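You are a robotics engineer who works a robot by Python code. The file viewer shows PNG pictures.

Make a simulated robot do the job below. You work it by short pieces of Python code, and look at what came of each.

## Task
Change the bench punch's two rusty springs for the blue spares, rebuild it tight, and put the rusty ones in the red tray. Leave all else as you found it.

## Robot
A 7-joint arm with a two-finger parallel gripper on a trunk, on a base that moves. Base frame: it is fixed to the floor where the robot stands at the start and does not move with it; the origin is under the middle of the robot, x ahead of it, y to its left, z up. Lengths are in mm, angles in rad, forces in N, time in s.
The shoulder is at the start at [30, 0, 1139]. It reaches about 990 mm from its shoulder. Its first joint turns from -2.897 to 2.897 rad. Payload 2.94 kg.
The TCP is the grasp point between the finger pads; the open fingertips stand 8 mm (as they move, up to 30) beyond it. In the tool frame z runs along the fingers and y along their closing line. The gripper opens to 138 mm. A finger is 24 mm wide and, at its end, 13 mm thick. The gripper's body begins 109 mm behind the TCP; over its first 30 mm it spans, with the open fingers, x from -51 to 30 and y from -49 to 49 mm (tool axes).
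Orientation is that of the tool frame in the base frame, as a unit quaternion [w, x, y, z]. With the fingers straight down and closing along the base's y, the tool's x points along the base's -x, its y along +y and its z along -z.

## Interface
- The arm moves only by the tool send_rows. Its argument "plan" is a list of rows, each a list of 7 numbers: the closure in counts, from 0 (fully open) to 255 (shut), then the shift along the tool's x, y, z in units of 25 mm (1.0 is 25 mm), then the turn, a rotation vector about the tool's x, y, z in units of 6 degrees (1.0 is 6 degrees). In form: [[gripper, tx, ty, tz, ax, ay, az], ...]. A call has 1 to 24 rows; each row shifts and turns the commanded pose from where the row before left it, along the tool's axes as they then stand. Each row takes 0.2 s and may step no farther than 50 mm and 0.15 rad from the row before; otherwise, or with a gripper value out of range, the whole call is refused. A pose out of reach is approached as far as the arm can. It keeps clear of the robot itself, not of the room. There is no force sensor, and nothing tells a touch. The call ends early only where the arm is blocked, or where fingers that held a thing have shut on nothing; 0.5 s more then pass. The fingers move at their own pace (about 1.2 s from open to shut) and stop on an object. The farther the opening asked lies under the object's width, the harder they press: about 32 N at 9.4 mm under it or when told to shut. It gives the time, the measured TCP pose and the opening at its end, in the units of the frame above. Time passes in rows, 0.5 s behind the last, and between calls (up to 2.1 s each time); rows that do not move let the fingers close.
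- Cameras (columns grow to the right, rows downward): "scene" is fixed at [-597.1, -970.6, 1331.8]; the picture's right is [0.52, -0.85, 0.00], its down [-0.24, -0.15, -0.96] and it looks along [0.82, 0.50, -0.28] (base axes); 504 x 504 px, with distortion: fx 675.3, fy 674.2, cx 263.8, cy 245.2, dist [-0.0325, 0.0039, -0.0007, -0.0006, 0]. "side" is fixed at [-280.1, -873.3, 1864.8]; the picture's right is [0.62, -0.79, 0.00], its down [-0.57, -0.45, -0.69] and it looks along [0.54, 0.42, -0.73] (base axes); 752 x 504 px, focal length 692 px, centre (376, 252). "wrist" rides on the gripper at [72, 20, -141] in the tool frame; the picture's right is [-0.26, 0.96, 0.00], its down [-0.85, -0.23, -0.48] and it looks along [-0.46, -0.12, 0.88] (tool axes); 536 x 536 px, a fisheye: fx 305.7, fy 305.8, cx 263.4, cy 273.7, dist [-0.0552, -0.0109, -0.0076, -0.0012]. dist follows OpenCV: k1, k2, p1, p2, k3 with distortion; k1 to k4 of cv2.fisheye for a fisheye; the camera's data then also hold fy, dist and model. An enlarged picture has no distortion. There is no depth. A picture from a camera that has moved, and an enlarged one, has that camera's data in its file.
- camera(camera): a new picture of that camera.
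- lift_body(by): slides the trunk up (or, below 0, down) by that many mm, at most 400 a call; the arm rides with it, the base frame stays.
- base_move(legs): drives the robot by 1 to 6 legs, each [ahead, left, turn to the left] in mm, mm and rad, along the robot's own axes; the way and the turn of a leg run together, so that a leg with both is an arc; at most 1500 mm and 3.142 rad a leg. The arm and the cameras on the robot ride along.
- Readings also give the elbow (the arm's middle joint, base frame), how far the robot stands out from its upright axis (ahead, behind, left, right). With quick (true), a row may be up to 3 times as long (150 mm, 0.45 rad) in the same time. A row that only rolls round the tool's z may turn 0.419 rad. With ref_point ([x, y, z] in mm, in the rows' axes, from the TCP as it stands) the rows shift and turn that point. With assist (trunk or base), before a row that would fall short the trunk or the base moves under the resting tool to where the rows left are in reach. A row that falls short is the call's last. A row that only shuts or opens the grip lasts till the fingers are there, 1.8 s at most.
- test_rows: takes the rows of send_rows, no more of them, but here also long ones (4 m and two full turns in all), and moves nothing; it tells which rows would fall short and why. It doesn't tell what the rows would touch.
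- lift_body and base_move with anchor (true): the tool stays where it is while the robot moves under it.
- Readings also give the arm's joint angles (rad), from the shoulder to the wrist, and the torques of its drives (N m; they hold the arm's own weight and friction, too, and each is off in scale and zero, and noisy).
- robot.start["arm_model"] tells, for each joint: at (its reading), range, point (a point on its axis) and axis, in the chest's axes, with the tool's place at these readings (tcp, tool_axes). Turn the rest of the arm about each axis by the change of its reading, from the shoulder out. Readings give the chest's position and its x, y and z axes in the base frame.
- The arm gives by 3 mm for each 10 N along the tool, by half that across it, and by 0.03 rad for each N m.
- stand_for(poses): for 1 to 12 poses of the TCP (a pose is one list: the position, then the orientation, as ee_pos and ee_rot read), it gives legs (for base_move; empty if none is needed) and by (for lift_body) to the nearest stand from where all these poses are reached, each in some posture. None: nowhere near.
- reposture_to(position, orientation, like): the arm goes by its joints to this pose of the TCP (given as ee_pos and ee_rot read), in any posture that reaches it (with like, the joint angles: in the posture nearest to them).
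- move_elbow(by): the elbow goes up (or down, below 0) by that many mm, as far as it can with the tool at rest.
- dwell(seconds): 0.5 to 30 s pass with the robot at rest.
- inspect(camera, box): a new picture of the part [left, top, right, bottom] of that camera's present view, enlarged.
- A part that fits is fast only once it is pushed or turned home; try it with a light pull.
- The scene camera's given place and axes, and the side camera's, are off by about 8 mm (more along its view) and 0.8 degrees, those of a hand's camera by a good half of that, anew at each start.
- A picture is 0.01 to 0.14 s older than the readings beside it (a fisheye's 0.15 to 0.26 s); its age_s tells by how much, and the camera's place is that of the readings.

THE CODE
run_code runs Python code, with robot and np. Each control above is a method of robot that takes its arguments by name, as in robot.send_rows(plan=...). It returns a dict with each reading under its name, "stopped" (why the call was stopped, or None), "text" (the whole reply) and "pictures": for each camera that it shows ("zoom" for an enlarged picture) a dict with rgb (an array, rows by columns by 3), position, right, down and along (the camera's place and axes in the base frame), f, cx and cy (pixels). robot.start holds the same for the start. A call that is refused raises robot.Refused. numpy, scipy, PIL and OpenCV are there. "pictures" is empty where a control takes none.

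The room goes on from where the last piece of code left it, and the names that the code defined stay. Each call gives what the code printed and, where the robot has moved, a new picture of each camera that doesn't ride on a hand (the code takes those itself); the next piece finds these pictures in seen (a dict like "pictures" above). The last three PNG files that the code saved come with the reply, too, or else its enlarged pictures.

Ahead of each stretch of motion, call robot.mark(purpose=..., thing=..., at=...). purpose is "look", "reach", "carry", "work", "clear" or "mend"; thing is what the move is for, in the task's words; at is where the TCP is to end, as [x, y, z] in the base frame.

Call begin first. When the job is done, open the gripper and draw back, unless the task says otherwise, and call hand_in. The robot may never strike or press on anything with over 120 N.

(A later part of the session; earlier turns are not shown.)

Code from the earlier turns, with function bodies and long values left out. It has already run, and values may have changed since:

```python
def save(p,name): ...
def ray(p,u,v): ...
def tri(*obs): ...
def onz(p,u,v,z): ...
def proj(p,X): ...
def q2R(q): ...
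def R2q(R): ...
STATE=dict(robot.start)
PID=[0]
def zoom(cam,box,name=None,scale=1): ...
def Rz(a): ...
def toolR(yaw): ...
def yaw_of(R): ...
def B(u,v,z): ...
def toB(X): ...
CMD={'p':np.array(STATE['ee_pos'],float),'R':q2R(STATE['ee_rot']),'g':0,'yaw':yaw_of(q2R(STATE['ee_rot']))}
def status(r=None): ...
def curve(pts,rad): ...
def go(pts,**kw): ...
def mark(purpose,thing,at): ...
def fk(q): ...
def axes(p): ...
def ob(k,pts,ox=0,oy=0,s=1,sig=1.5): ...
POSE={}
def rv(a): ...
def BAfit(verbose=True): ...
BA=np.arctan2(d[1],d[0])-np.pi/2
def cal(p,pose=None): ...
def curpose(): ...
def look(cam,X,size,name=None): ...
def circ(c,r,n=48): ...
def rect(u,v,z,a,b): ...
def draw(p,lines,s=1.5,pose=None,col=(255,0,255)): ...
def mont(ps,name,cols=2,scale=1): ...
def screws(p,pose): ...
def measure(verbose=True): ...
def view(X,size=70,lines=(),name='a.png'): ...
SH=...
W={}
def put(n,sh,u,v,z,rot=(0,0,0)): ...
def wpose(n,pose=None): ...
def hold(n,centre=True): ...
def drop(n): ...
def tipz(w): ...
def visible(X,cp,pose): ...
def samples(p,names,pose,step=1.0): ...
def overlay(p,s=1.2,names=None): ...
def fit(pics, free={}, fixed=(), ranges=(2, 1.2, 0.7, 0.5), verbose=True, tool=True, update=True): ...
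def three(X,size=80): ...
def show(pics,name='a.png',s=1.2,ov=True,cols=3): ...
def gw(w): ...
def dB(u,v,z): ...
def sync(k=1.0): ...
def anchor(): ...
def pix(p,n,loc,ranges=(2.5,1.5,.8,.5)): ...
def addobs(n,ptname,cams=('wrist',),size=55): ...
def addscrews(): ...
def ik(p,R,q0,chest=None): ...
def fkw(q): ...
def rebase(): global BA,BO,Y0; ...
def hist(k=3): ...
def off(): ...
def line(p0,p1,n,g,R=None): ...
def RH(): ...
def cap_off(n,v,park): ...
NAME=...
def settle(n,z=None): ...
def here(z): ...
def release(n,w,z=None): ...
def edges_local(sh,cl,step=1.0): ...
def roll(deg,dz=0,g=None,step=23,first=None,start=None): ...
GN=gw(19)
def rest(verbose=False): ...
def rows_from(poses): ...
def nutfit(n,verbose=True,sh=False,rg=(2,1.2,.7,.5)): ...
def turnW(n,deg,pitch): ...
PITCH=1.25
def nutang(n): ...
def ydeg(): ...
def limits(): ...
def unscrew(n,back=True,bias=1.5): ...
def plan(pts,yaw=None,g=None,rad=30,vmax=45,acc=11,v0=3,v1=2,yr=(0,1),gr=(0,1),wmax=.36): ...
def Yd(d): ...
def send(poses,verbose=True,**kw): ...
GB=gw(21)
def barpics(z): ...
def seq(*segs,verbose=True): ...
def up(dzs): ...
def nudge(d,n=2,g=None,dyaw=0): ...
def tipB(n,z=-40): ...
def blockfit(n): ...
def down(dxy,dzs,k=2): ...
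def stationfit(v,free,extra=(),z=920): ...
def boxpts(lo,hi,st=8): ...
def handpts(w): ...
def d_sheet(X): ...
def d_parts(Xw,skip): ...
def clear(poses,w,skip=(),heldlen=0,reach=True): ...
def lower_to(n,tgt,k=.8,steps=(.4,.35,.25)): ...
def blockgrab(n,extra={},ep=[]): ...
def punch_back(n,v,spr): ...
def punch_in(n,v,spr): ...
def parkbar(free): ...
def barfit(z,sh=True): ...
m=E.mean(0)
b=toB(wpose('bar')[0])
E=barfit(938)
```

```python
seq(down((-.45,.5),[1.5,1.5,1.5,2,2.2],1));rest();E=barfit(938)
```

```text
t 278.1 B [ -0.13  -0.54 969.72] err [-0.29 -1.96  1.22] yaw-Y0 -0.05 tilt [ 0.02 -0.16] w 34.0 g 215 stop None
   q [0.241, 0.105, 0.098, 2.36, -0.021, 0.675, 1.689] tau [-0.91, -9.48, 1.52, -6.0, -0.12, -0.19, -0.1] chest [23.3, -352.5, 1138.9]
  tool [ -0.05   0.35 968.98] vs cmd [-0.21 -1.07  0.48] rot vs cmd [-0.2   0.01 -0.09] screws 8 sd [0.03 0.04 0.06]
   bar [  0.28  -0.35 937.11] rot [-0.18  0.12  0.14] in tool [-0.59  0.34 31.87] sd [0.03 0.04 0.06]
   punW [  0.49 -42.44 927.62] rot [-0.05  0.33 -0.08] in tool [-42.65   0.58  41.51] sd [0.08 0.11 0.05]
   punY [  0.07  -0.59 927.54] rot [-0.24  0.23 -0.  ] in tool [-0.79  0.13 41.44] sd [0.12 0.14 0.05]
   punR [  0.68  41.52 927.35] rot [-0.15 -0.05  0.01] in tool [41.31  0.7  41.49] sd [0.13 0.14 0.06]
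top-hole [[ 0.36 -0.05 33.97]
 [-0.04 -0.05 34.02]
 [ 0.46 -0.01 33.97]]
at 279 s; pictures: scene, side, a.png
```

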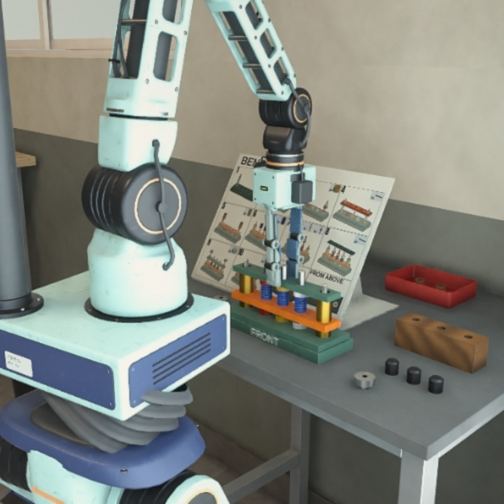

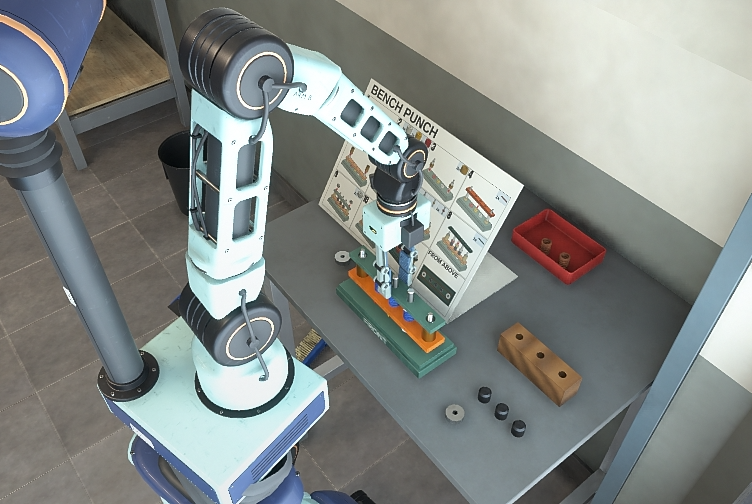

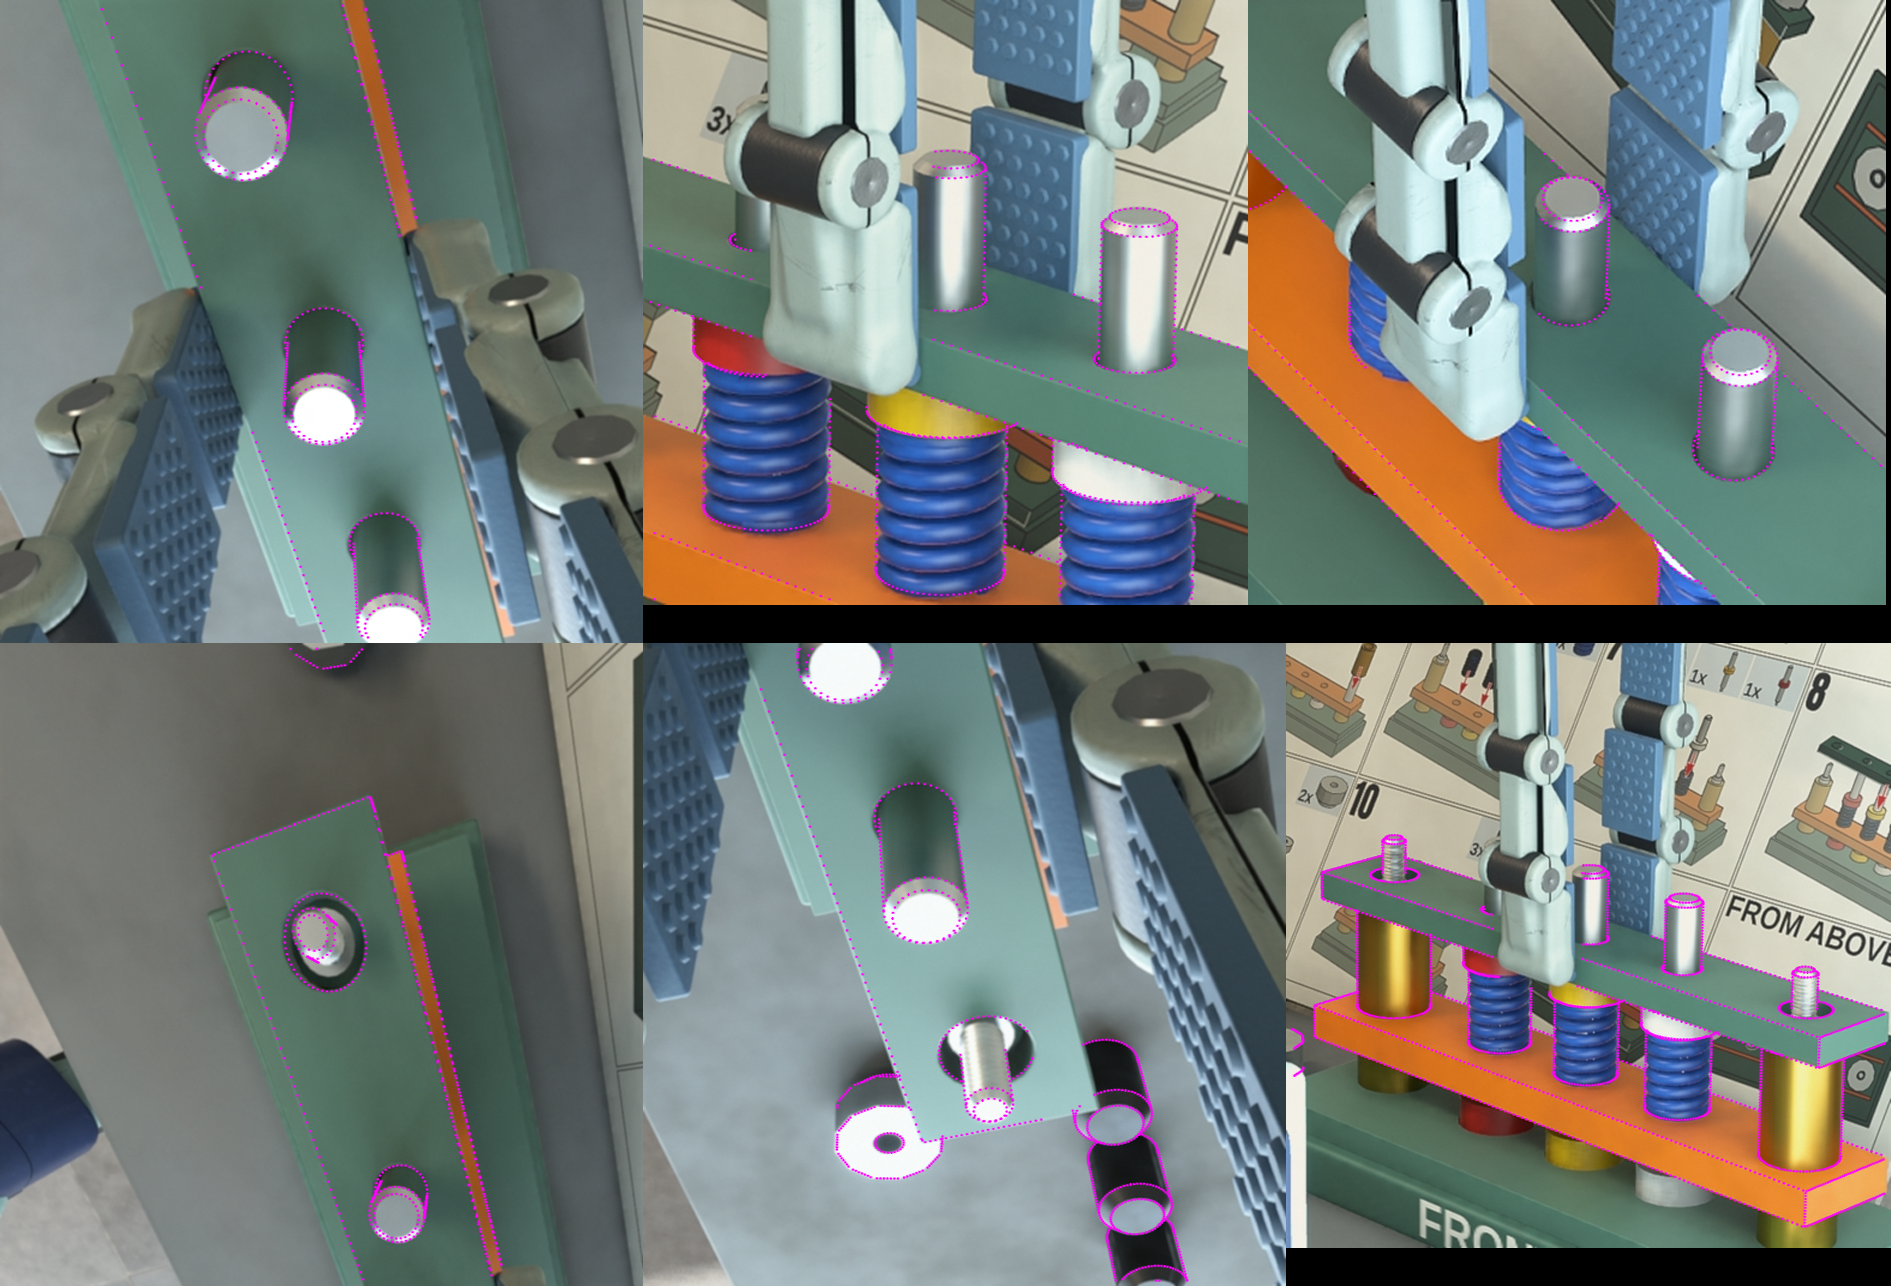

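```python
settle('bar',936); mark('clear',NAME['bar'],CMD['p']);sync(.7)
seq(up([-1.3]),('grip',gw(48)),verbose=False)
c=toB(W['nutL']['p']);y=125+(nutang('nutL')+15-125)%30
mark('reach',NAME['nutL'],B(c[0],c[1],873))
P7=[here(1030),B(c[0],c[1],1025),B(c[0],c[1],879)];kw=dict(rad=[30,40],yaw=Yd(y),yr=(.12,.9))
ps,_=plan(P7,**kw);clear(ps,48,['bar','nutL'])
go(P7,**kw);rest()
def parknut(n):
    c=wpose(n)[0]+[0,0,10]
    pics=three(c,80) if n=='nutR' else [look('wrist',c,80),look('side',c,80)]
    pics+=[look('wrist',B(0,100*(1 if n=='nutL' else -1),920),130),look('wrist',B(19,-260,850),130)] if n=='nutR' else [look('wrist',B(0,100,920),130)]
    fit(pics,free={n:((.4,.4,.05),(.01,.01,3))},fixed=['orange','slvL','slvR','studL','studR','capW','capY','capR'] if n=='nutR' else ['orange','slvL','studL']);return pics
pics=parknut('nutL')
e=toB(W['nutL']['p'])+[0,0,33]-toB(curpose()[0]);print(e)
seq(down(.75*e[:2],[-e[2]*.55,-e[2]*.4]));rest()
pics=parknut('nutL');keep=curpose()
pp=[look(c,B(0,v,945),90) for c in('scene','side') for v in(-80,0,80)]
fit(pp,free={'bar':(.5,.2)}|{n:((.3,.3,.1),.3) for n in('punW','punY','punR')});POSE[PID[0]]=keep
show(pics+pp[:3])
```

```text
rows 23 hand-sheet 19 arm-sheet 146 parts (15.2, 'punY') q end [-0.25  0.49  0.1   2.16 -0.1   0.5  -0.23]
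   every row is in reach
t 284.4 B [ 15.89 185.92 881.42] err [-0.   -0.14  2.42] yaw-Y0 141.46 tilt [ 0.06 -0.1 ] w 48.6 g 165 stop None
   q [0.028, 0.518, 0.417, 2.155, -0.403, 0.539, 0.038] tau [-0.18, -14.05, 3.29, -4.15, -0.03, -0.11, -0.11] chest [23.2, -352.5, 1139.3]
  tool [ 16.66 186.64 879.22] vs cmd [0.77 0.58 0.22] rot vs cmd [-0.13 -0.02  0.17] screws 0 sd [0.08 0.06 0.13]
   nutL [ 15.86 185.94 840.1 ] rot [  0.    -0.   -83.86] in tool [ 0.98  0.25 39.13] sd [0.07 0.07 0.05]
[-0.8  -0.7  -6.13]
t 285.6 B [ 14.17 186.22 873.72] err [-1.12  0.69  0.54] yaw-Y0 141.46 tilt [0.03 0.16] w 48.6 g 165 stop None
   q [0.017, 0.532, 0.407, 2.161, -0.414, 0.522, 0.047] tau [-1.15, -13.65, 3.33, -4.81, -0.02, -0.02, -0.05] chest [23.3, -352.5, 1139.3]
  tool [ 15.92 186.19 872.55] vs cmd [ 0.63  0.66 -0.63] rot vs cmd [-0.03  0.02  0.21] screws 0 sd [0.08 0.05 0.12]
   nutL [ 15.86 185.95 840.09] rot [  0.    -0.   -83.82] in tool [ 0.2  -0.1  32.46] sd [0.07 0.07 0.05]
  tool [ 14.48 186.19 873.92] vs cmd [-0.81  0.66  0.74] rot vs cmd [ 0.06 -0.1   0.27] screws 0 sd [0.8 0.8 0.8]
   bar [  0.27  -0.28 936.09] rot [0.01 0.05 0.21] in tool [ 154.59 -105.1   -62.39] sd [0.04 0.05 0.04]
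   punW [  0.47 -42.4  927.6 ] rot [-0.16  0.41 -0.08] in tool [ 187.43 -131.5   -53.94] sd [0.11 0.13 0.06]
   punY [  0.11  -0.51 927.54] rot [-0.25  0.26 -0.  ] in tool [ 154.89 -105.12  -53.84] sd [0.11 0.13 0.07]
   punR [  0.62  41.55 927.45] rot [-0.22  0.14  0.01] in tool [121.67 -79.31 -53.71] sd [0.11 0.13 0.07]
at 286 s; pictures: scene, side, a.png
```

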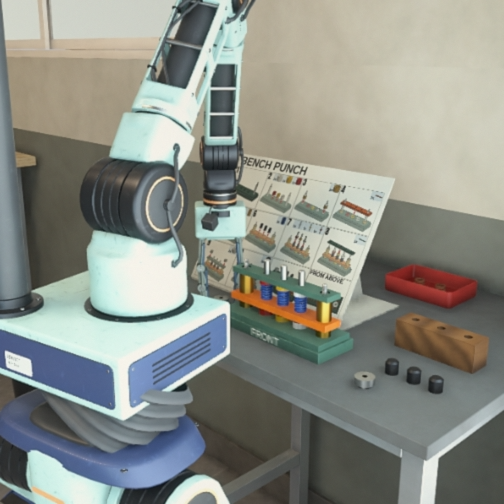

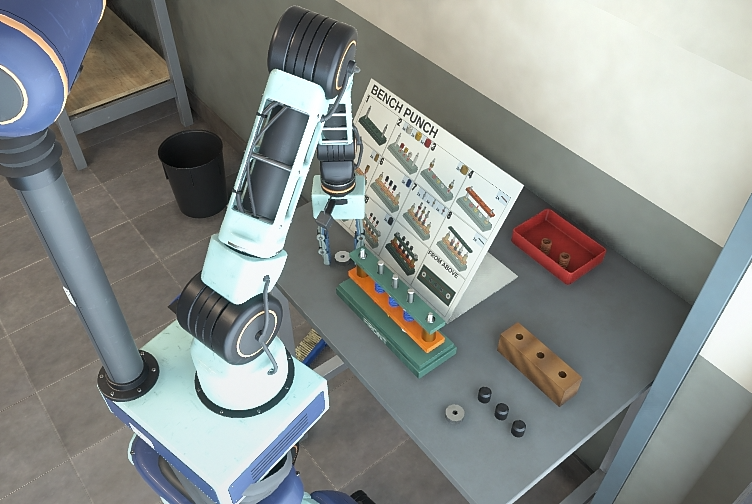

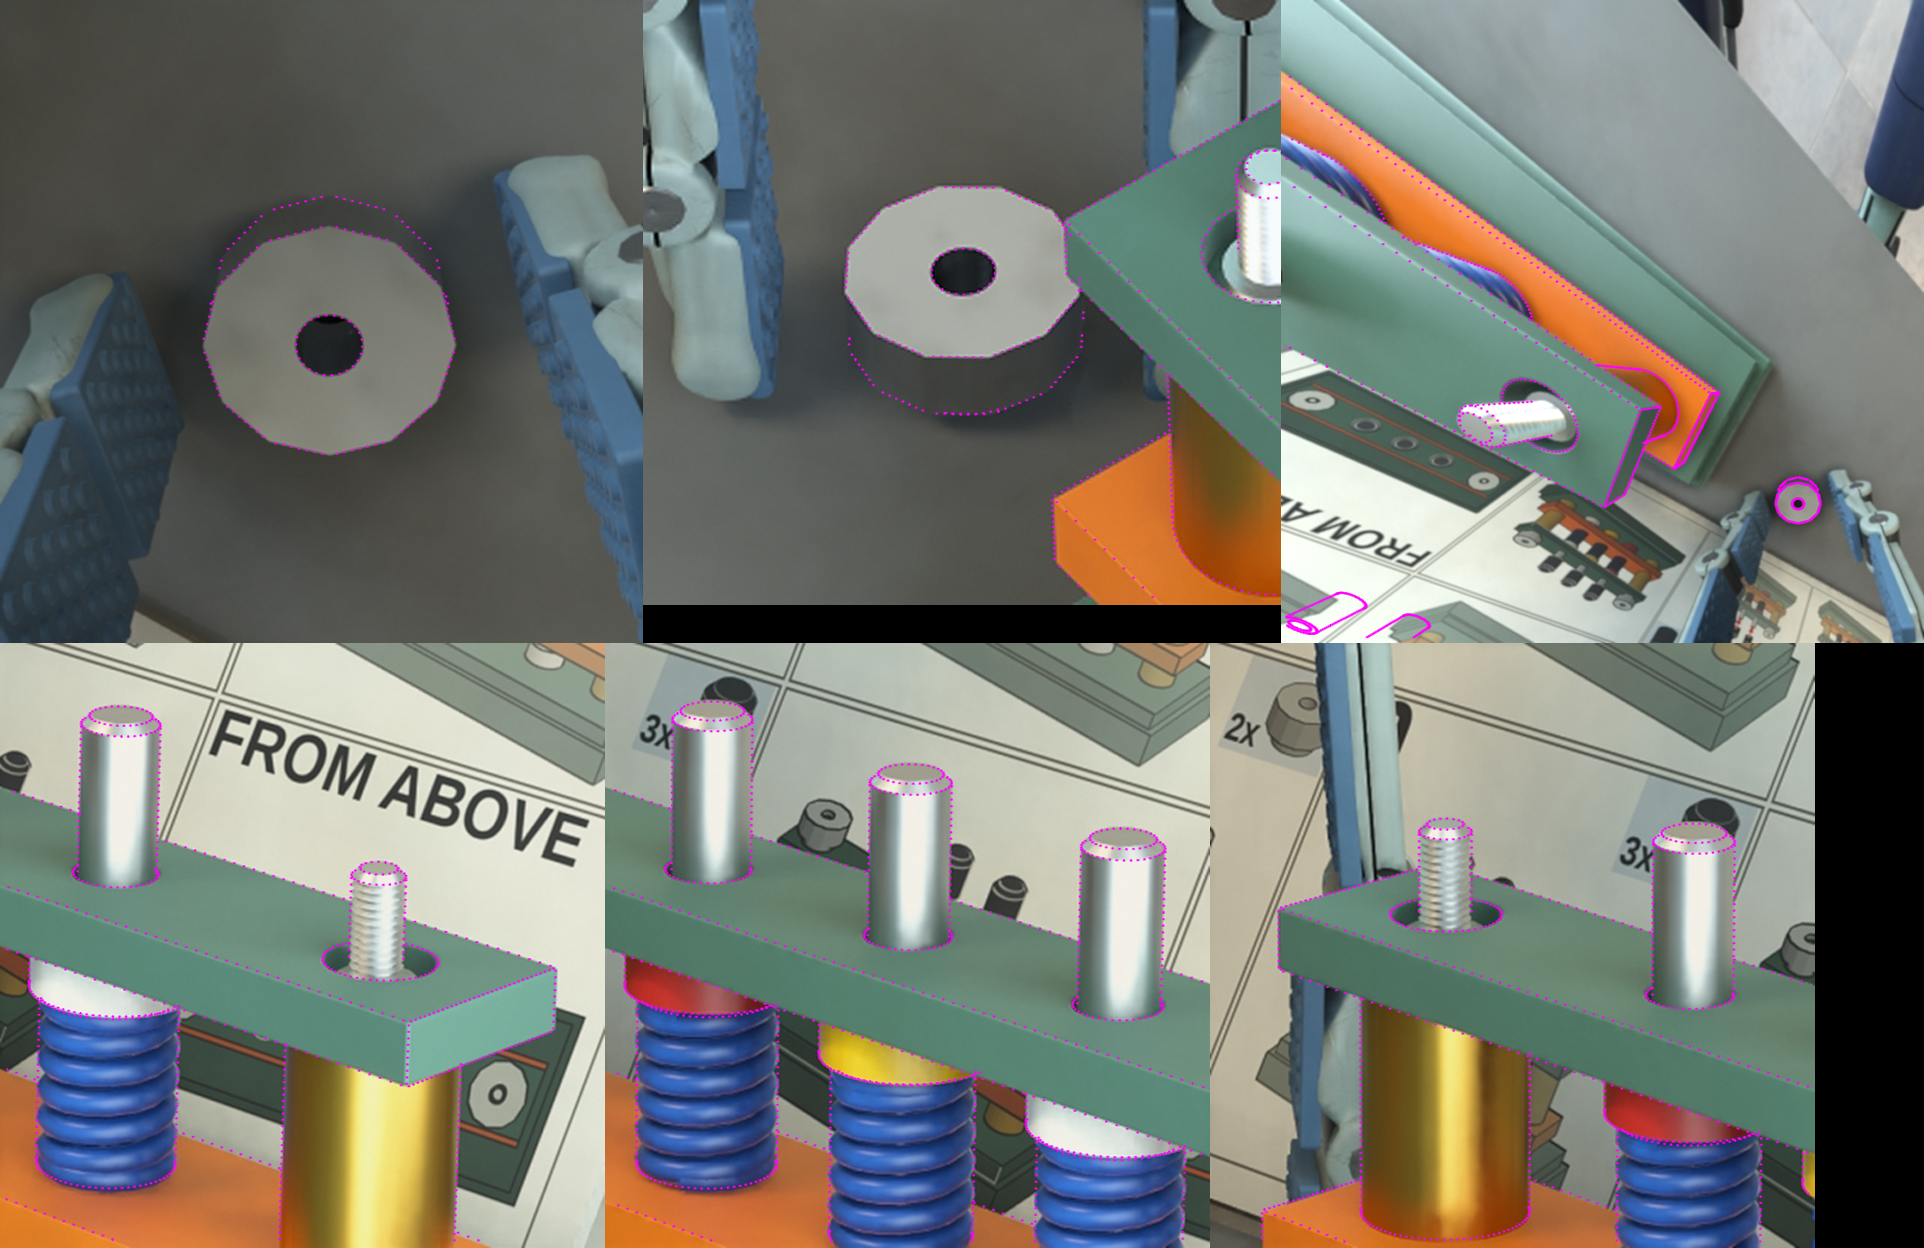

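```python
pics=parknut('nutL'); show(pics+[look('scene',B(0,140,900),300)],'a'); status(); print(ydeg(),nutang('nutL'),limits(),CMD['g'],GN)
print({k:(toB(v['p']).round(1),v['held'] is not None) for k,v in W.items()})
print(W['nutL']['sh'] if isinstance(W['nutL']['sh'],str) else type(W['nutL']['sh']))
```

```text
tool [ 15.91 186.18 872.57] vs cmd [ 0.62  0.65 -0.61] rot vs cmd [-0.03  0.03  0.21] screws 0 sd [0.08 0.05 0.12]
   nutL [ 15.86 185.95 840.09] rot [  0.    -0.   -83.85] in tool [ 0.2  -0.1  32.48] sd [0.07 0.07 0.05]
Traceback (most recent call last):
  File "code80", line 1, in <module>
    pics=parknut('nutL'); show(pics+[look('scene',B(0,140,900),300)],'a'); status(); print(ydeg(),nutang('nutL'),limits(),CMD['g'],GN)
                          ~~~~^^^^^^^^^^^^^^^^^^^^^^^^^^^^^^^^^^^^^^^^^^^
  File "code17", line 136, in show
    mont(ims,name,cols=cols)
    ~~~~^^^^^^^^^^^^^^^^^^^^
  File "code16", line 12, in mont
    im.save(name)
    ~~~~~~~^^^^^^
ValueError: unknown file extension:
at 286 s; pictures: 1045_zoom.png, 1046_zoom.png, 1047_zoom.png
```

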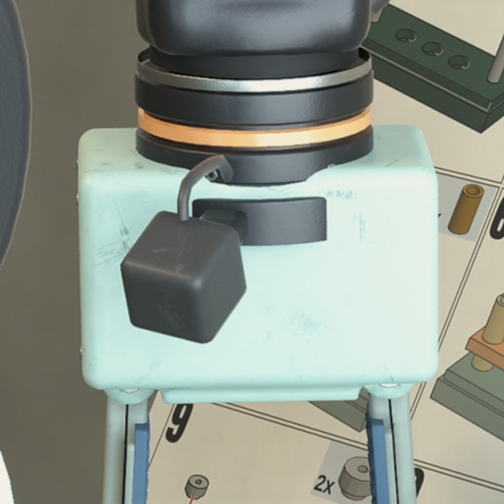

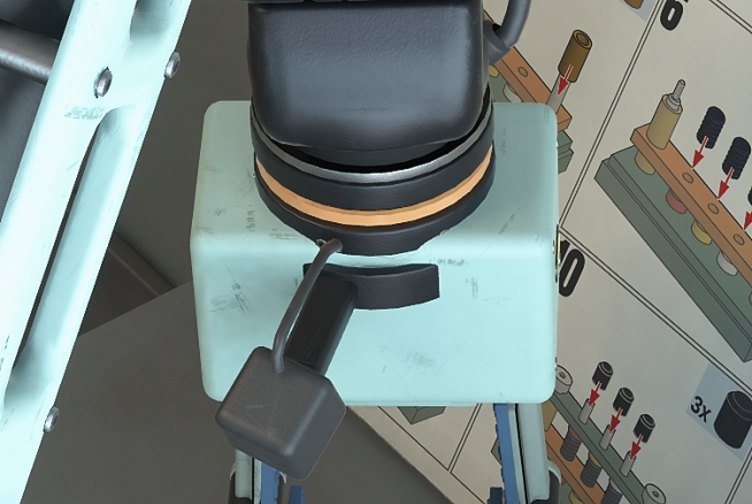

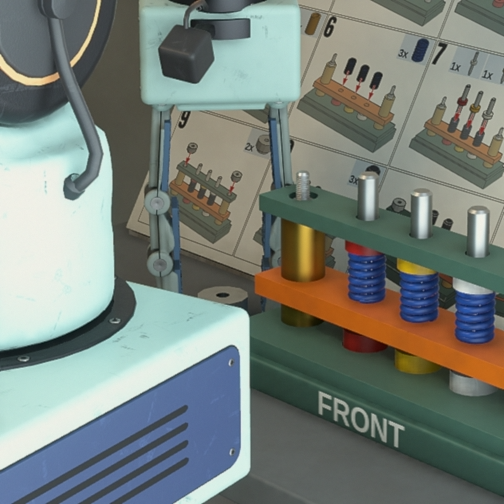

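```python
show(pics,'a.png'); status(); print(ydeg(),nutang('nutL'),limits(),CMD['g'],GN)
print({k:(toB(v['p']).round(1),v['held'] is not None) for k,v in W.items()})
print(SH[W['nutL']['sh']].keys()); 
for k,v in SH[W['nutL']['sh']].items(): print(k, v if np.size(v)<80 else np.shape(v))
for yy in (250,270,280):
    ps,y=plan([here(1010),B(0,95,1010),B(0,95,998)],rad=[25,10],yaw=Yd(yy),yr=(.3,.95))
    clear(ps,28,skip=('nutL',),heldlen=33)
```

```text
t 286.1 B [ 14.48 186.19 873.92] err [-0.81  0.66  0.74] yaw-Y0 141.46 tilt [0.1  0.06] w 48.6 g 165 stop None
   q [0.017, 0.532, 0.407, 2.161, -0.415, 0.522, 0.049] tau [-1.0, -14.5, 3.29, -4.53, 0.04, 0.0, -0.07] chest [23.3, -352.5, 1139.3]
141.19299064770271 -83.8525855139623 (np.float64(-24.44910792461829), np.float64(312.4500756123058)) 165 219
{'capW': (array([  19.4, -222.5,  840.1]), False), 'punW': (array([  0.5, -42.4, 927.6]), False), 'sprW': (array([357.7, -98.3, 843.7]), False), 'capY': (array([  19.4, -263.8,  839.8]), False), 'punY': (array([  0.1,  -0.5, 927.5]), False), 'sprY': (array([  0.,   0., 898.]), False), 'capR': (array([  18.9, -303.2,  839.9]), False), 'punR': (array([  0.6,  41.5, 927.5]), False), 'sprR': (array([358.4, -48.4, 843.7]), False), 'nutR': (array([ -46. , -219.4,  840.1]), False), 'slvR': (array([ -0., -95., 898.]), False), 'nutL': (array([ 15.9, 185.9, 840.1]), False), 'slvL': (array([  0.,  95., 898.]), False), 'bar': (array([  0.3,  -0.3, 936.1]), False), 'orange': (array([  0. ,   0. , 885.7]), False), 'block': (array([ 130. , -240.1,  839.7]), False), 'sp1': (array([  0.1, -41.9, 897.8]), False), 'sp2': (array([  0. ,  41.5, 897.8]), False), 'studR': (array([ -0.2, -95.1, 946.2]), False), 'studL': (array([  0.1,  95. , 945.9]), False)}
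dict_keys(['prof', 'rings'])
prof [(11, 0), (11, 5), (15.7, 5), (15.7, 16)]
rings [(0, 0, 16, 4.3)]
  rows 19 hand-sheet 28 arm-sheet 147 parts (4.6, 'studL') q end [ 0.26  0.11  0.41  2.26 -0.06  0.78 -2.36]
   every row is in reach
  rows 22 hand-sheet 28 arm-sheet 147 parts (4.6, 'studL') q end [ 0.26  0.11  0.41  2.26 -0.06  0.78 -2.71]
   every row is in reach
  rows 23 hand-sheet 28 arm-sheet 147 parts (4.6, 'studL') q end [ 0.26  0.11  0.41  2.26 -0.06  0.78 -2.88]
   every row is in reach
at 286 s; pictures: scene, side, a.png
```

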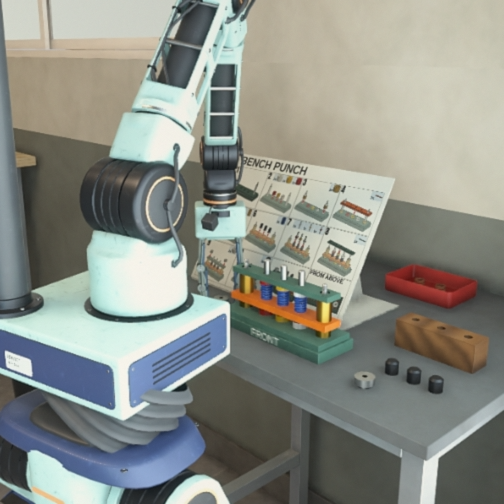

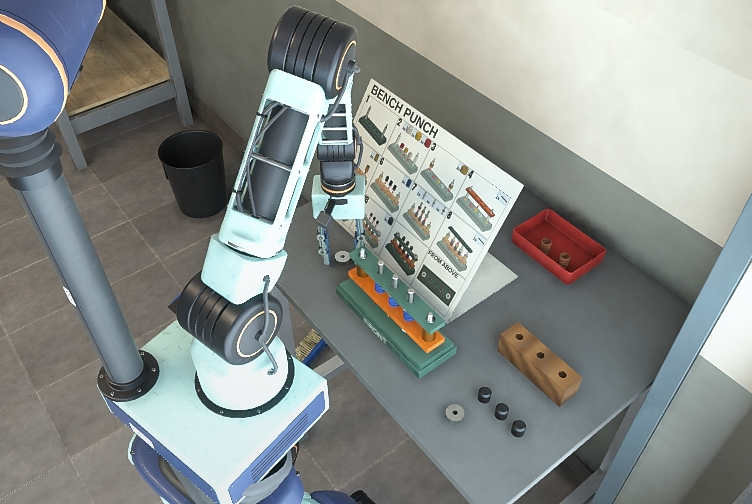

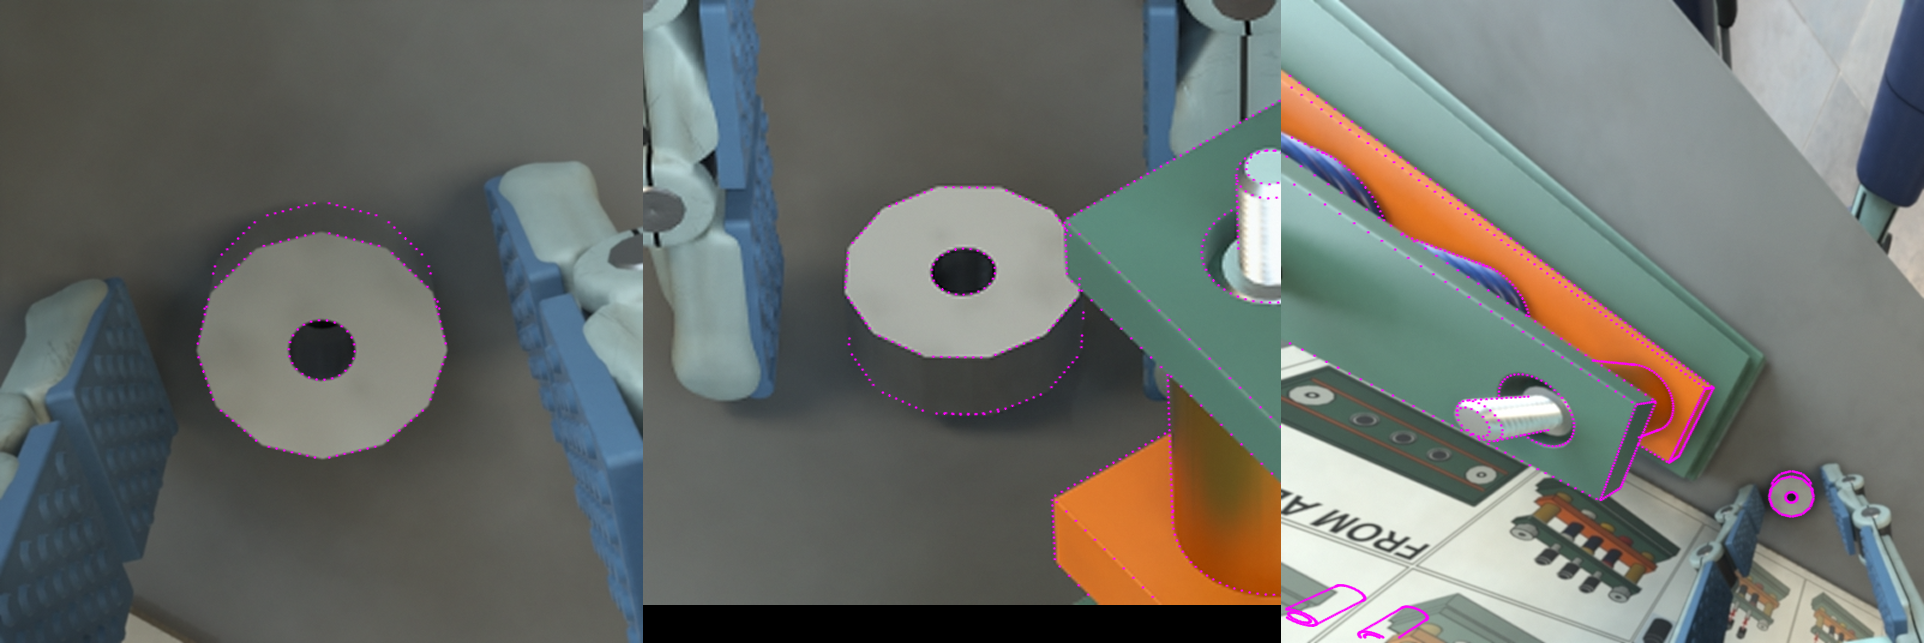

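```python
sync(.5); hold('nutL')
seq(('poses',[(CMD['p'].copy(),CMD['R'],GN)]) if False else ('grip',GN))
mark('carry','left nut',B(0,95,998.5))
go([here(1012),B(0,95,1012),B(0,95,998.5)],rad=[25,10],yaw=Yd(278),yr=(.25,.95))
rest(True)
def heldnut(n,sh=True,sig=((1,.4,1),(1.5,1.5,3)),verbose=True):
    c=wpose(n)[0]+[0,0,4];v=toB(c)[1]
    pics=three(c,70)+[look('wrist',B(0,np.sign(v)*40,955),90)]
    fit(pics,free={n:sig},fixed=['bar','punY','punW','punR','studL' if v>0 else 'studR'],verbose=verbose)
    if sh: show(pics[:3])
    return pics
heldnut('nutL');
```

```text
t 286.8 B [ 14.48 186.19 873.92] err [-1.12  0.34  1.05] yaw-Y0 141.46 tilt [0.1  0.06] w 30.7 g 219 stop None
   q [0.019, 0.532, 0.407, 2.159, -0.414, 0.522, 0.049] tau [-0.47, -13.81, 3.2, -3.85, 0.07, 0.04, -0.09] chest [23.3, -352.5, 1139.3]
t 291.7 B [   0.05   95.45 1000.72] err [0.05 0.45 2.22] yaw-Y0 -82.09 tilt [-0.02  0.11] w 30.7 g 219 stop None
   q [0.897, 0.192, 1.101, 2.258, -0.232, 0.81, -2.677] tau [-0.52, -6.77, 3.11, -6.54, 0.08, -0.06, -0.07] chest [23.6, -352.6, 1139.4]
t 292.2 B [  -0.13   95.31 1001.12] err [-0.13  0.31  2.62] yaw-Y0 -82.20 tilt [-0.02  0.11] w 30.7 g 219 stop None
   q [0.897, 0.19, 1.101, 2.258, -0.232, 0.812, -2.676] tau [-0.74, -6.35, 2.86, -6.47, 0.04, 0.03, -0.07] chest [23.3, -352.5, 1139.4]
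  tool [  -0.27   95.16 1000.54] vs cmd [-0.27  0.16  2.04] rot vs cmd [ 0.22  0.13 -0.15] screws 8 sd [0.05 0.04 0.07]
   nutL [ -0.67  94.9  966.32] rot [ 0.11  0.07 53.27] in tool [-0.37  0.35 34.22] sd [0.1  0.12 0.08]
at 292 s; pictures: scene, side, a.png
```

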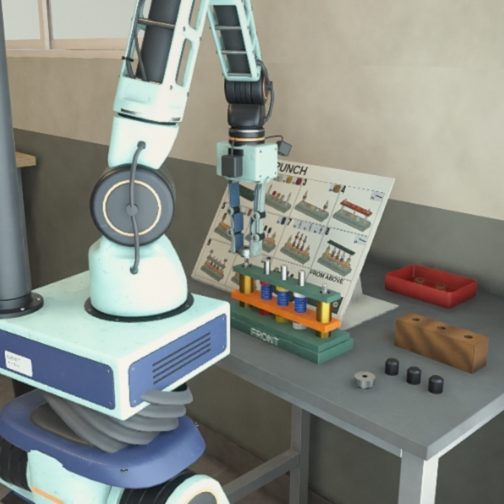

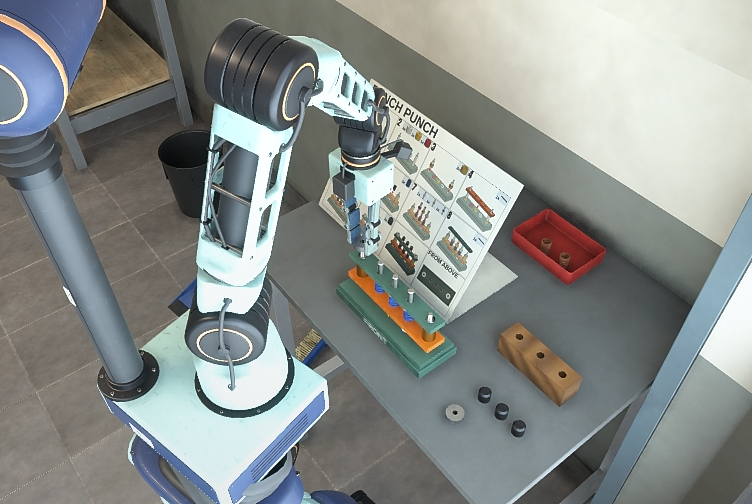

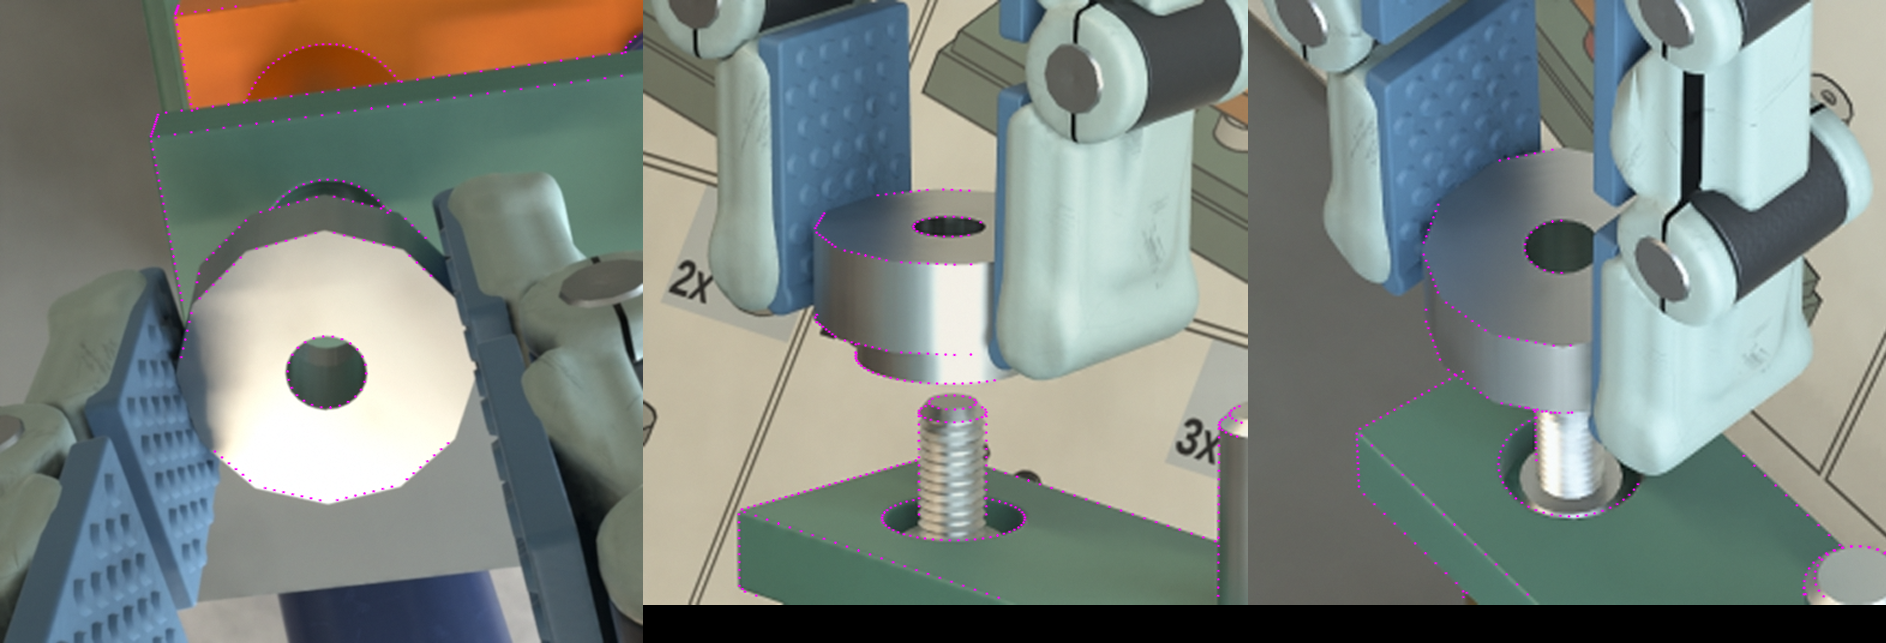

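```python
mark('carry','left nut',B(0,95,983.5))
lower_to('nutL',(0.1,95,949.3),k=.75,steps=(.15,.2,.25,.25,.15))
status(); heldnut('nutL',sig=((.5,.3,1),(1,1,2))); print(limits())
```

```text
t 293.5 B [  0.11  94.75 983.92] err [-0.46 -0.33  2.44] yaw-Y0 -82.32 tilt [-0.13  0.09] w 30.7 g 219 stop None
   q [0.845, 0.243, 1.059, 2.274, -0.3, 0.771, -2.613] tau [-0.3, -6.1, 2.18, -5.63, -0.39, -0.03, -0.17] chest [23.0, -352.4, 1139.5]
t 294.0 B [  0.11  94.75 983.92] err [-0.46 -0.33  2.44] yaw-Y0 -82.32 tilt [-0.13  0.09] w 30.7 g 219 stop None
   q [0.845, 0.243, 1.059, 2.274, -0.3, 0.771, -2.613] tau [-0.36, -6.46, 2.46, -5.47, -0.34, -0.1, -0.16] chest [23.0, -352.4, 1139.4]
  tool [  0.01  95.15 984.13] vs cmd [-0.57  0.07  2.65] rot vs cmd [ 0.17  0.25 -0.26] screws 8 sd [0.05 0.04 0.08]
   nutL [ -0.3   95.02 949.82] rot [ 0.48  0.24 54.06] in tool [-0.18  0.21 34.31] sd [0.1  0.13 0.09]
(np.float64(-40.16346363614616), np.float64(296.7357199007779))
at 294 s; pictures: scene, side, a.png
```

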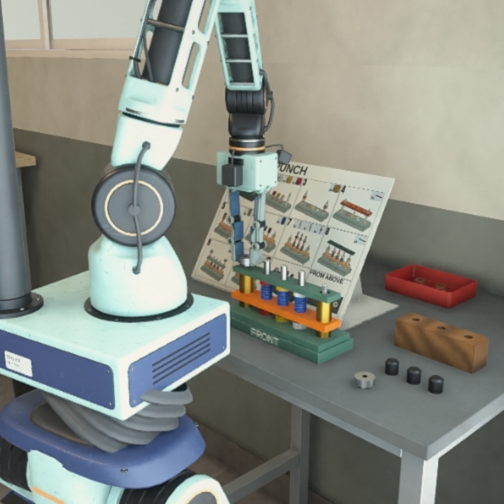

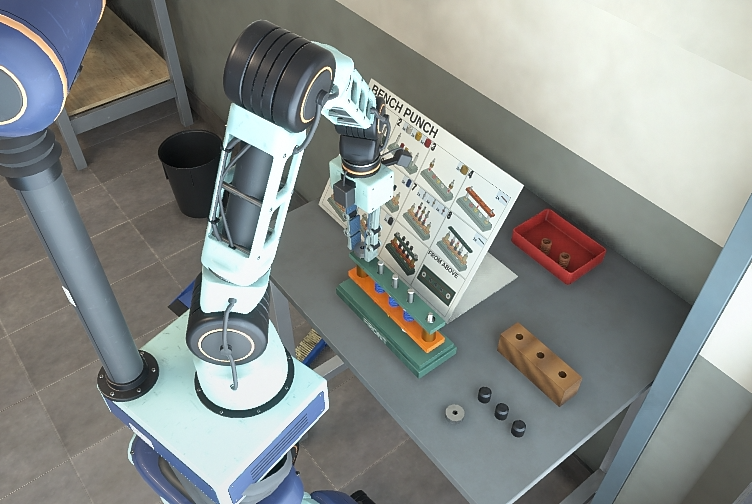

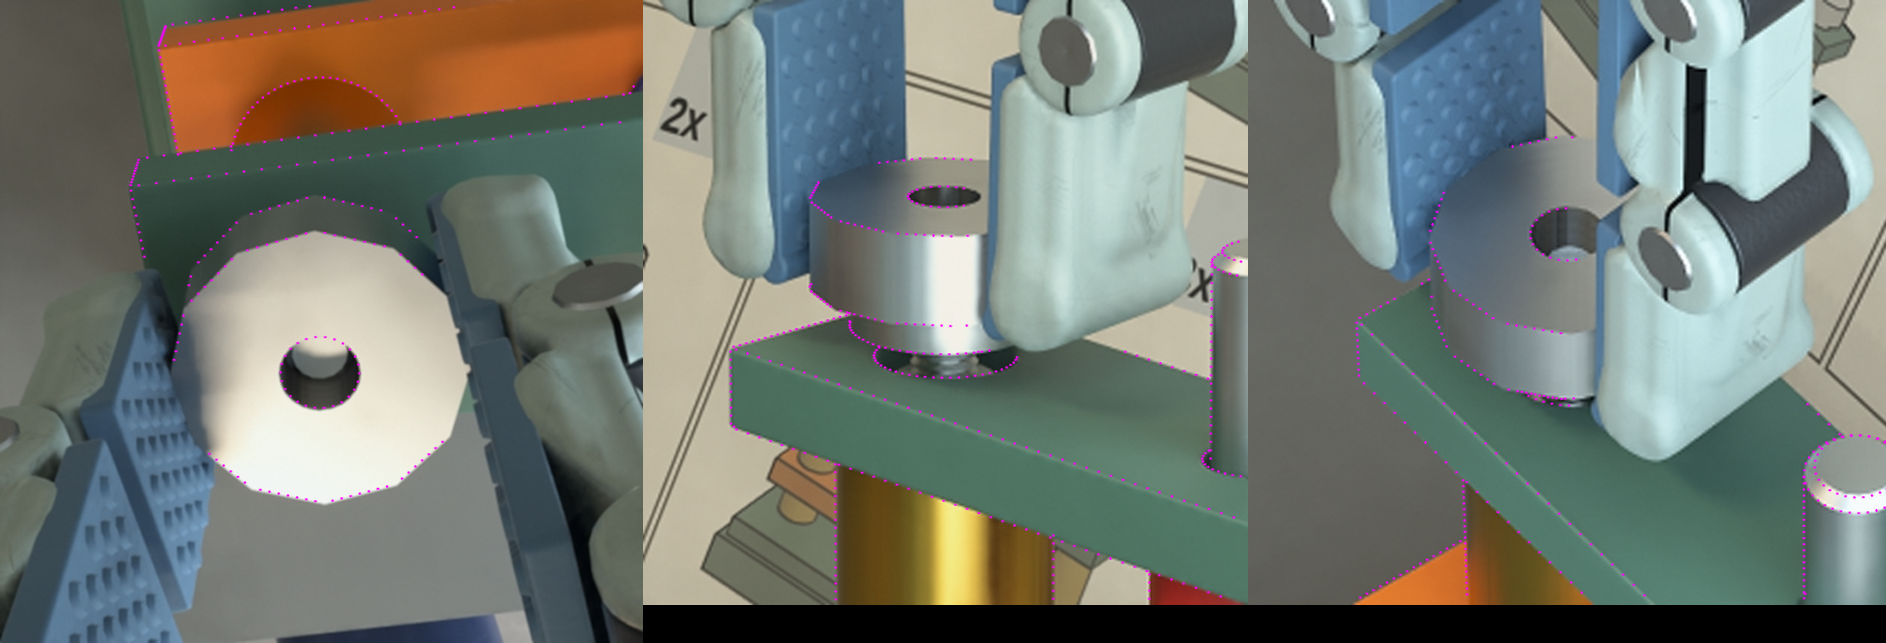

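```python
mark('work','left nut',B(0,95,983))
lo,hi=limits(); d=lo-1-ydeg()
seq(roll(d,PITCH*d/360-1.0,GN,step=23.5,first=[6,12,18])); rest()
SCR={'nutL':-d,'nutR':0}
heldnut('nutL',sig=((.5,.3,1),(1,1,2))); print(limits(),d)
```

```text
t 297.6 B [ -0.01  94.82 983.12] err [-0.58 -0.25  3.75] yaw-Y0 -41.22 tilt [-0.12  0.2 ] w 29.7 g 219 stop None
   q [0.117, 0.134, 0.262, 2.274, -0.049, 0.74, 2.712] tau [-0.64, -7.31, 1.4, -4.29, 0.19, -0.24, -0.14] chest [22.8, -352.6, 1138.5]
  tool [ -0.29  94.9  982.11] vs cmd [-0.87 -0.18  2.74] rot vs cmd [ 0.21  0.17 -0.07] screws 0 sd [0.11 0.08 0.19]
   nutL [ -0.14  94.83 948.73] rot [ 0.12  0.   99.2 ] in tool [ 0.02  0.31 33.38] sd [0.09 0.1  0.18]
(np.float64(-54.22690136512893), np.float64(282.67228217179513)) -319.16346363614616
at 298 s; pictures: scene, side, a.png
```

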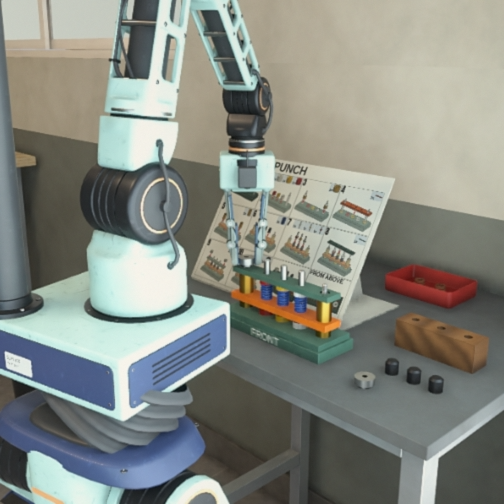

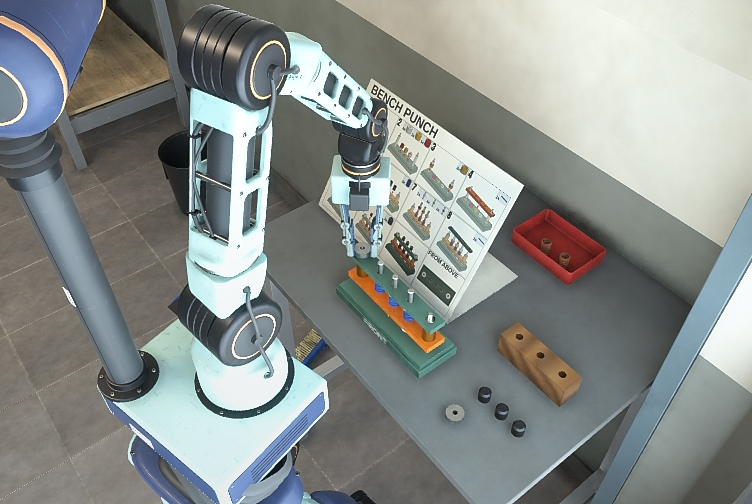

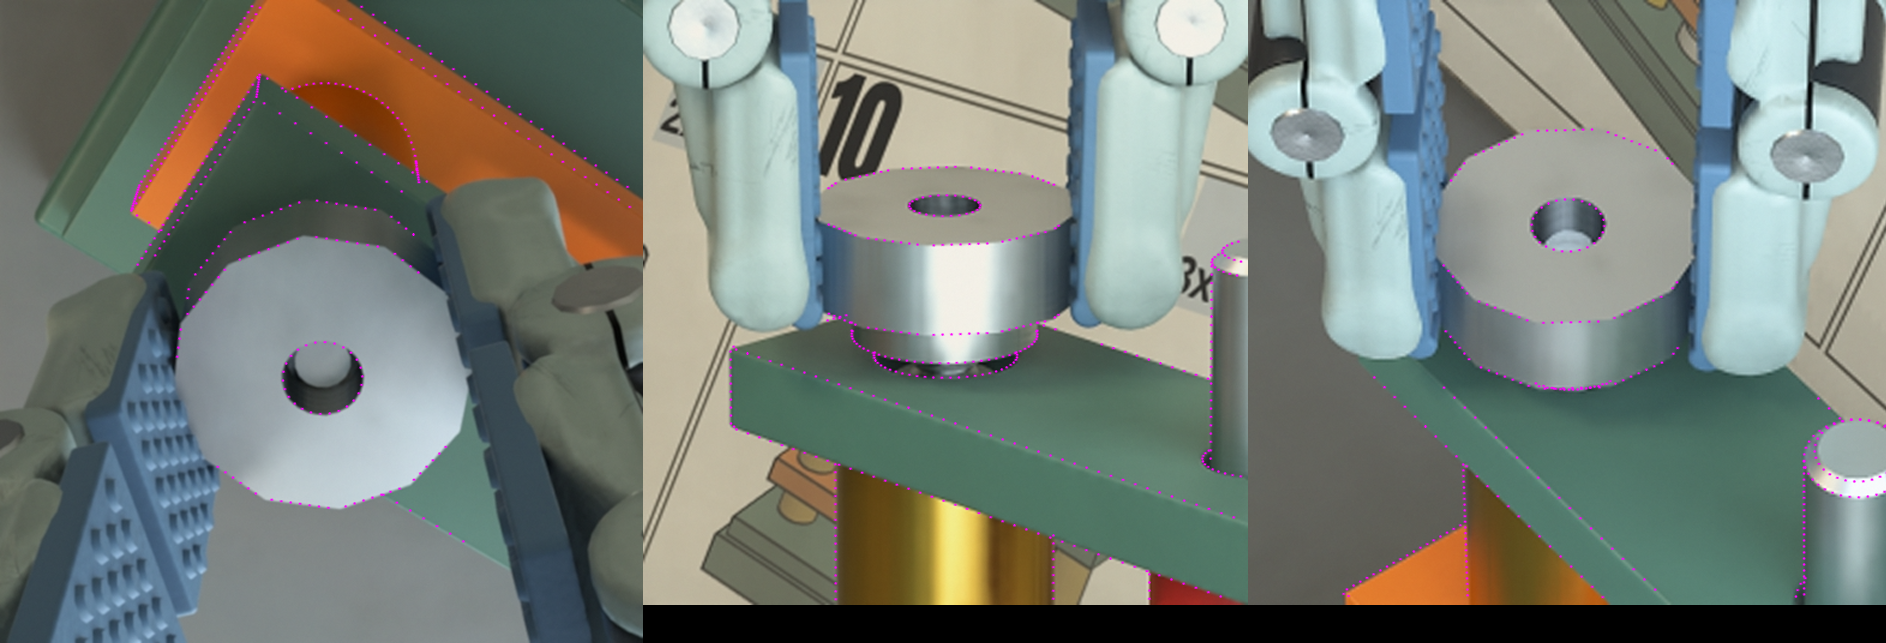

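```python
def screw(n,ytop,d,bias=.8,slow=None):
    if W[n]['held'] is not None: drop(n)
    c=toB(W[n]['p']);v=95*np.sign(c[1])
    f=nutang(n)+15+4;y=ytop-15+(f-(ytop-15))%30
    dz=c[2]+33.0-toB(curpose()[0])[2]
    seq(('grip',gw(41)),roll(y-ydeg(),dz,gw(41),step=23.5,first=[12]),verbose=False)
    rest();nutfit(n,False);e=toB(curpose()[0])-[0,v,c[2]+33];print('open: yaw %.1f off'%ydeg(),e,'nut z %.2f'%toB(W[n]['p'])[2],'q',STATE['joint angles'])
    pre=[]
    if np.hypot(*e[:2])>1.3: pre=[('poses',[(CMD['p']-dB(e[0],e[1],0)*.7,CMD['R'],GN)])]
    z0=toB(W[n]['p'])[2];a0=nutang(n)
    st=(pre[0][1][0][0] if pre else CMD['p'],CMD['yaw'])
    seq(*pre,('grip',GN),roll(-d,-PITCH*d/360-bias,GN,step=23.5,start=st,first=[10]),verbose=False)
    rest();turnW(n,-(d-3),PITCH);pics=nutfit(n,False);SCR[n]+=d
    z1=toB(W[n]['p'])[2];tp,tR=curpose()
    print('turned %.0f total %.0f nut z %.2f sink %.2f lag %.1f nutang %.1f'%(d,SCR[n],z1,z0-z1,(nutang(n)-(a0-d)+15)%30-15,nutang(n)),'in tool',tR.T@(W[n]['p']-tp),'tool-cmd',(tp-CMD['p'])@Rz(BA),'w',STATE['gripper_width'],'tau',STATE['joint torques'],'q7',STATE['joint angles'][6],'yaw',ydeg(),'t',STATE['clock'])
    return z0-z1-PITCH*d/360,pics
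mark('work','left nut',B(0,95,981))
e,pics=screw('nutL',250,285)
if abs(e)<.35: e,pics=screw('nutL',250,285)
show(pics[:3])
```

```text
open: yaw 238.2 off [ 0.98  0.03 -2.06] nut z 948.89 q [0.733, 0.218, 0.934, 2.279, -0.26, 0.747, -1.962]
turned 285 total 604 nut z 947.73 sink 1.16 lag 8.5 nutang 94.1 in tool [ 1.01  0.3  30.04] tool-cmd [-1.66 -0.73  0.58] w 29.6 tau [-0.87, -9.97, 1.75, -6.76, 0.03, -0.85, -0.07] q7 2.805 yaw -46.79869831397814 t 306.5
open: yaw 263.1 off [-0.01  0.47 -0.03] nut z 947.77 q [0.789, 0.234, 0.998, 2.278, -0.284, 0.757, -2.37]
turned 285 total 889 nut z 946.82 sink 0.95 lag -3.1 nutang 76.3 in tool [-0.03  0.16 33.  ] tool-cmd [-0.79 -0.07  1.45] w 29.4 tau [0.69, -10.0, 0.62, -6.82, -0.54, -0.15, -0.04] q7 2.395 yaw -21.93770336305128 t 315.4
at 315 s; pictures: scene, side, a.png
```

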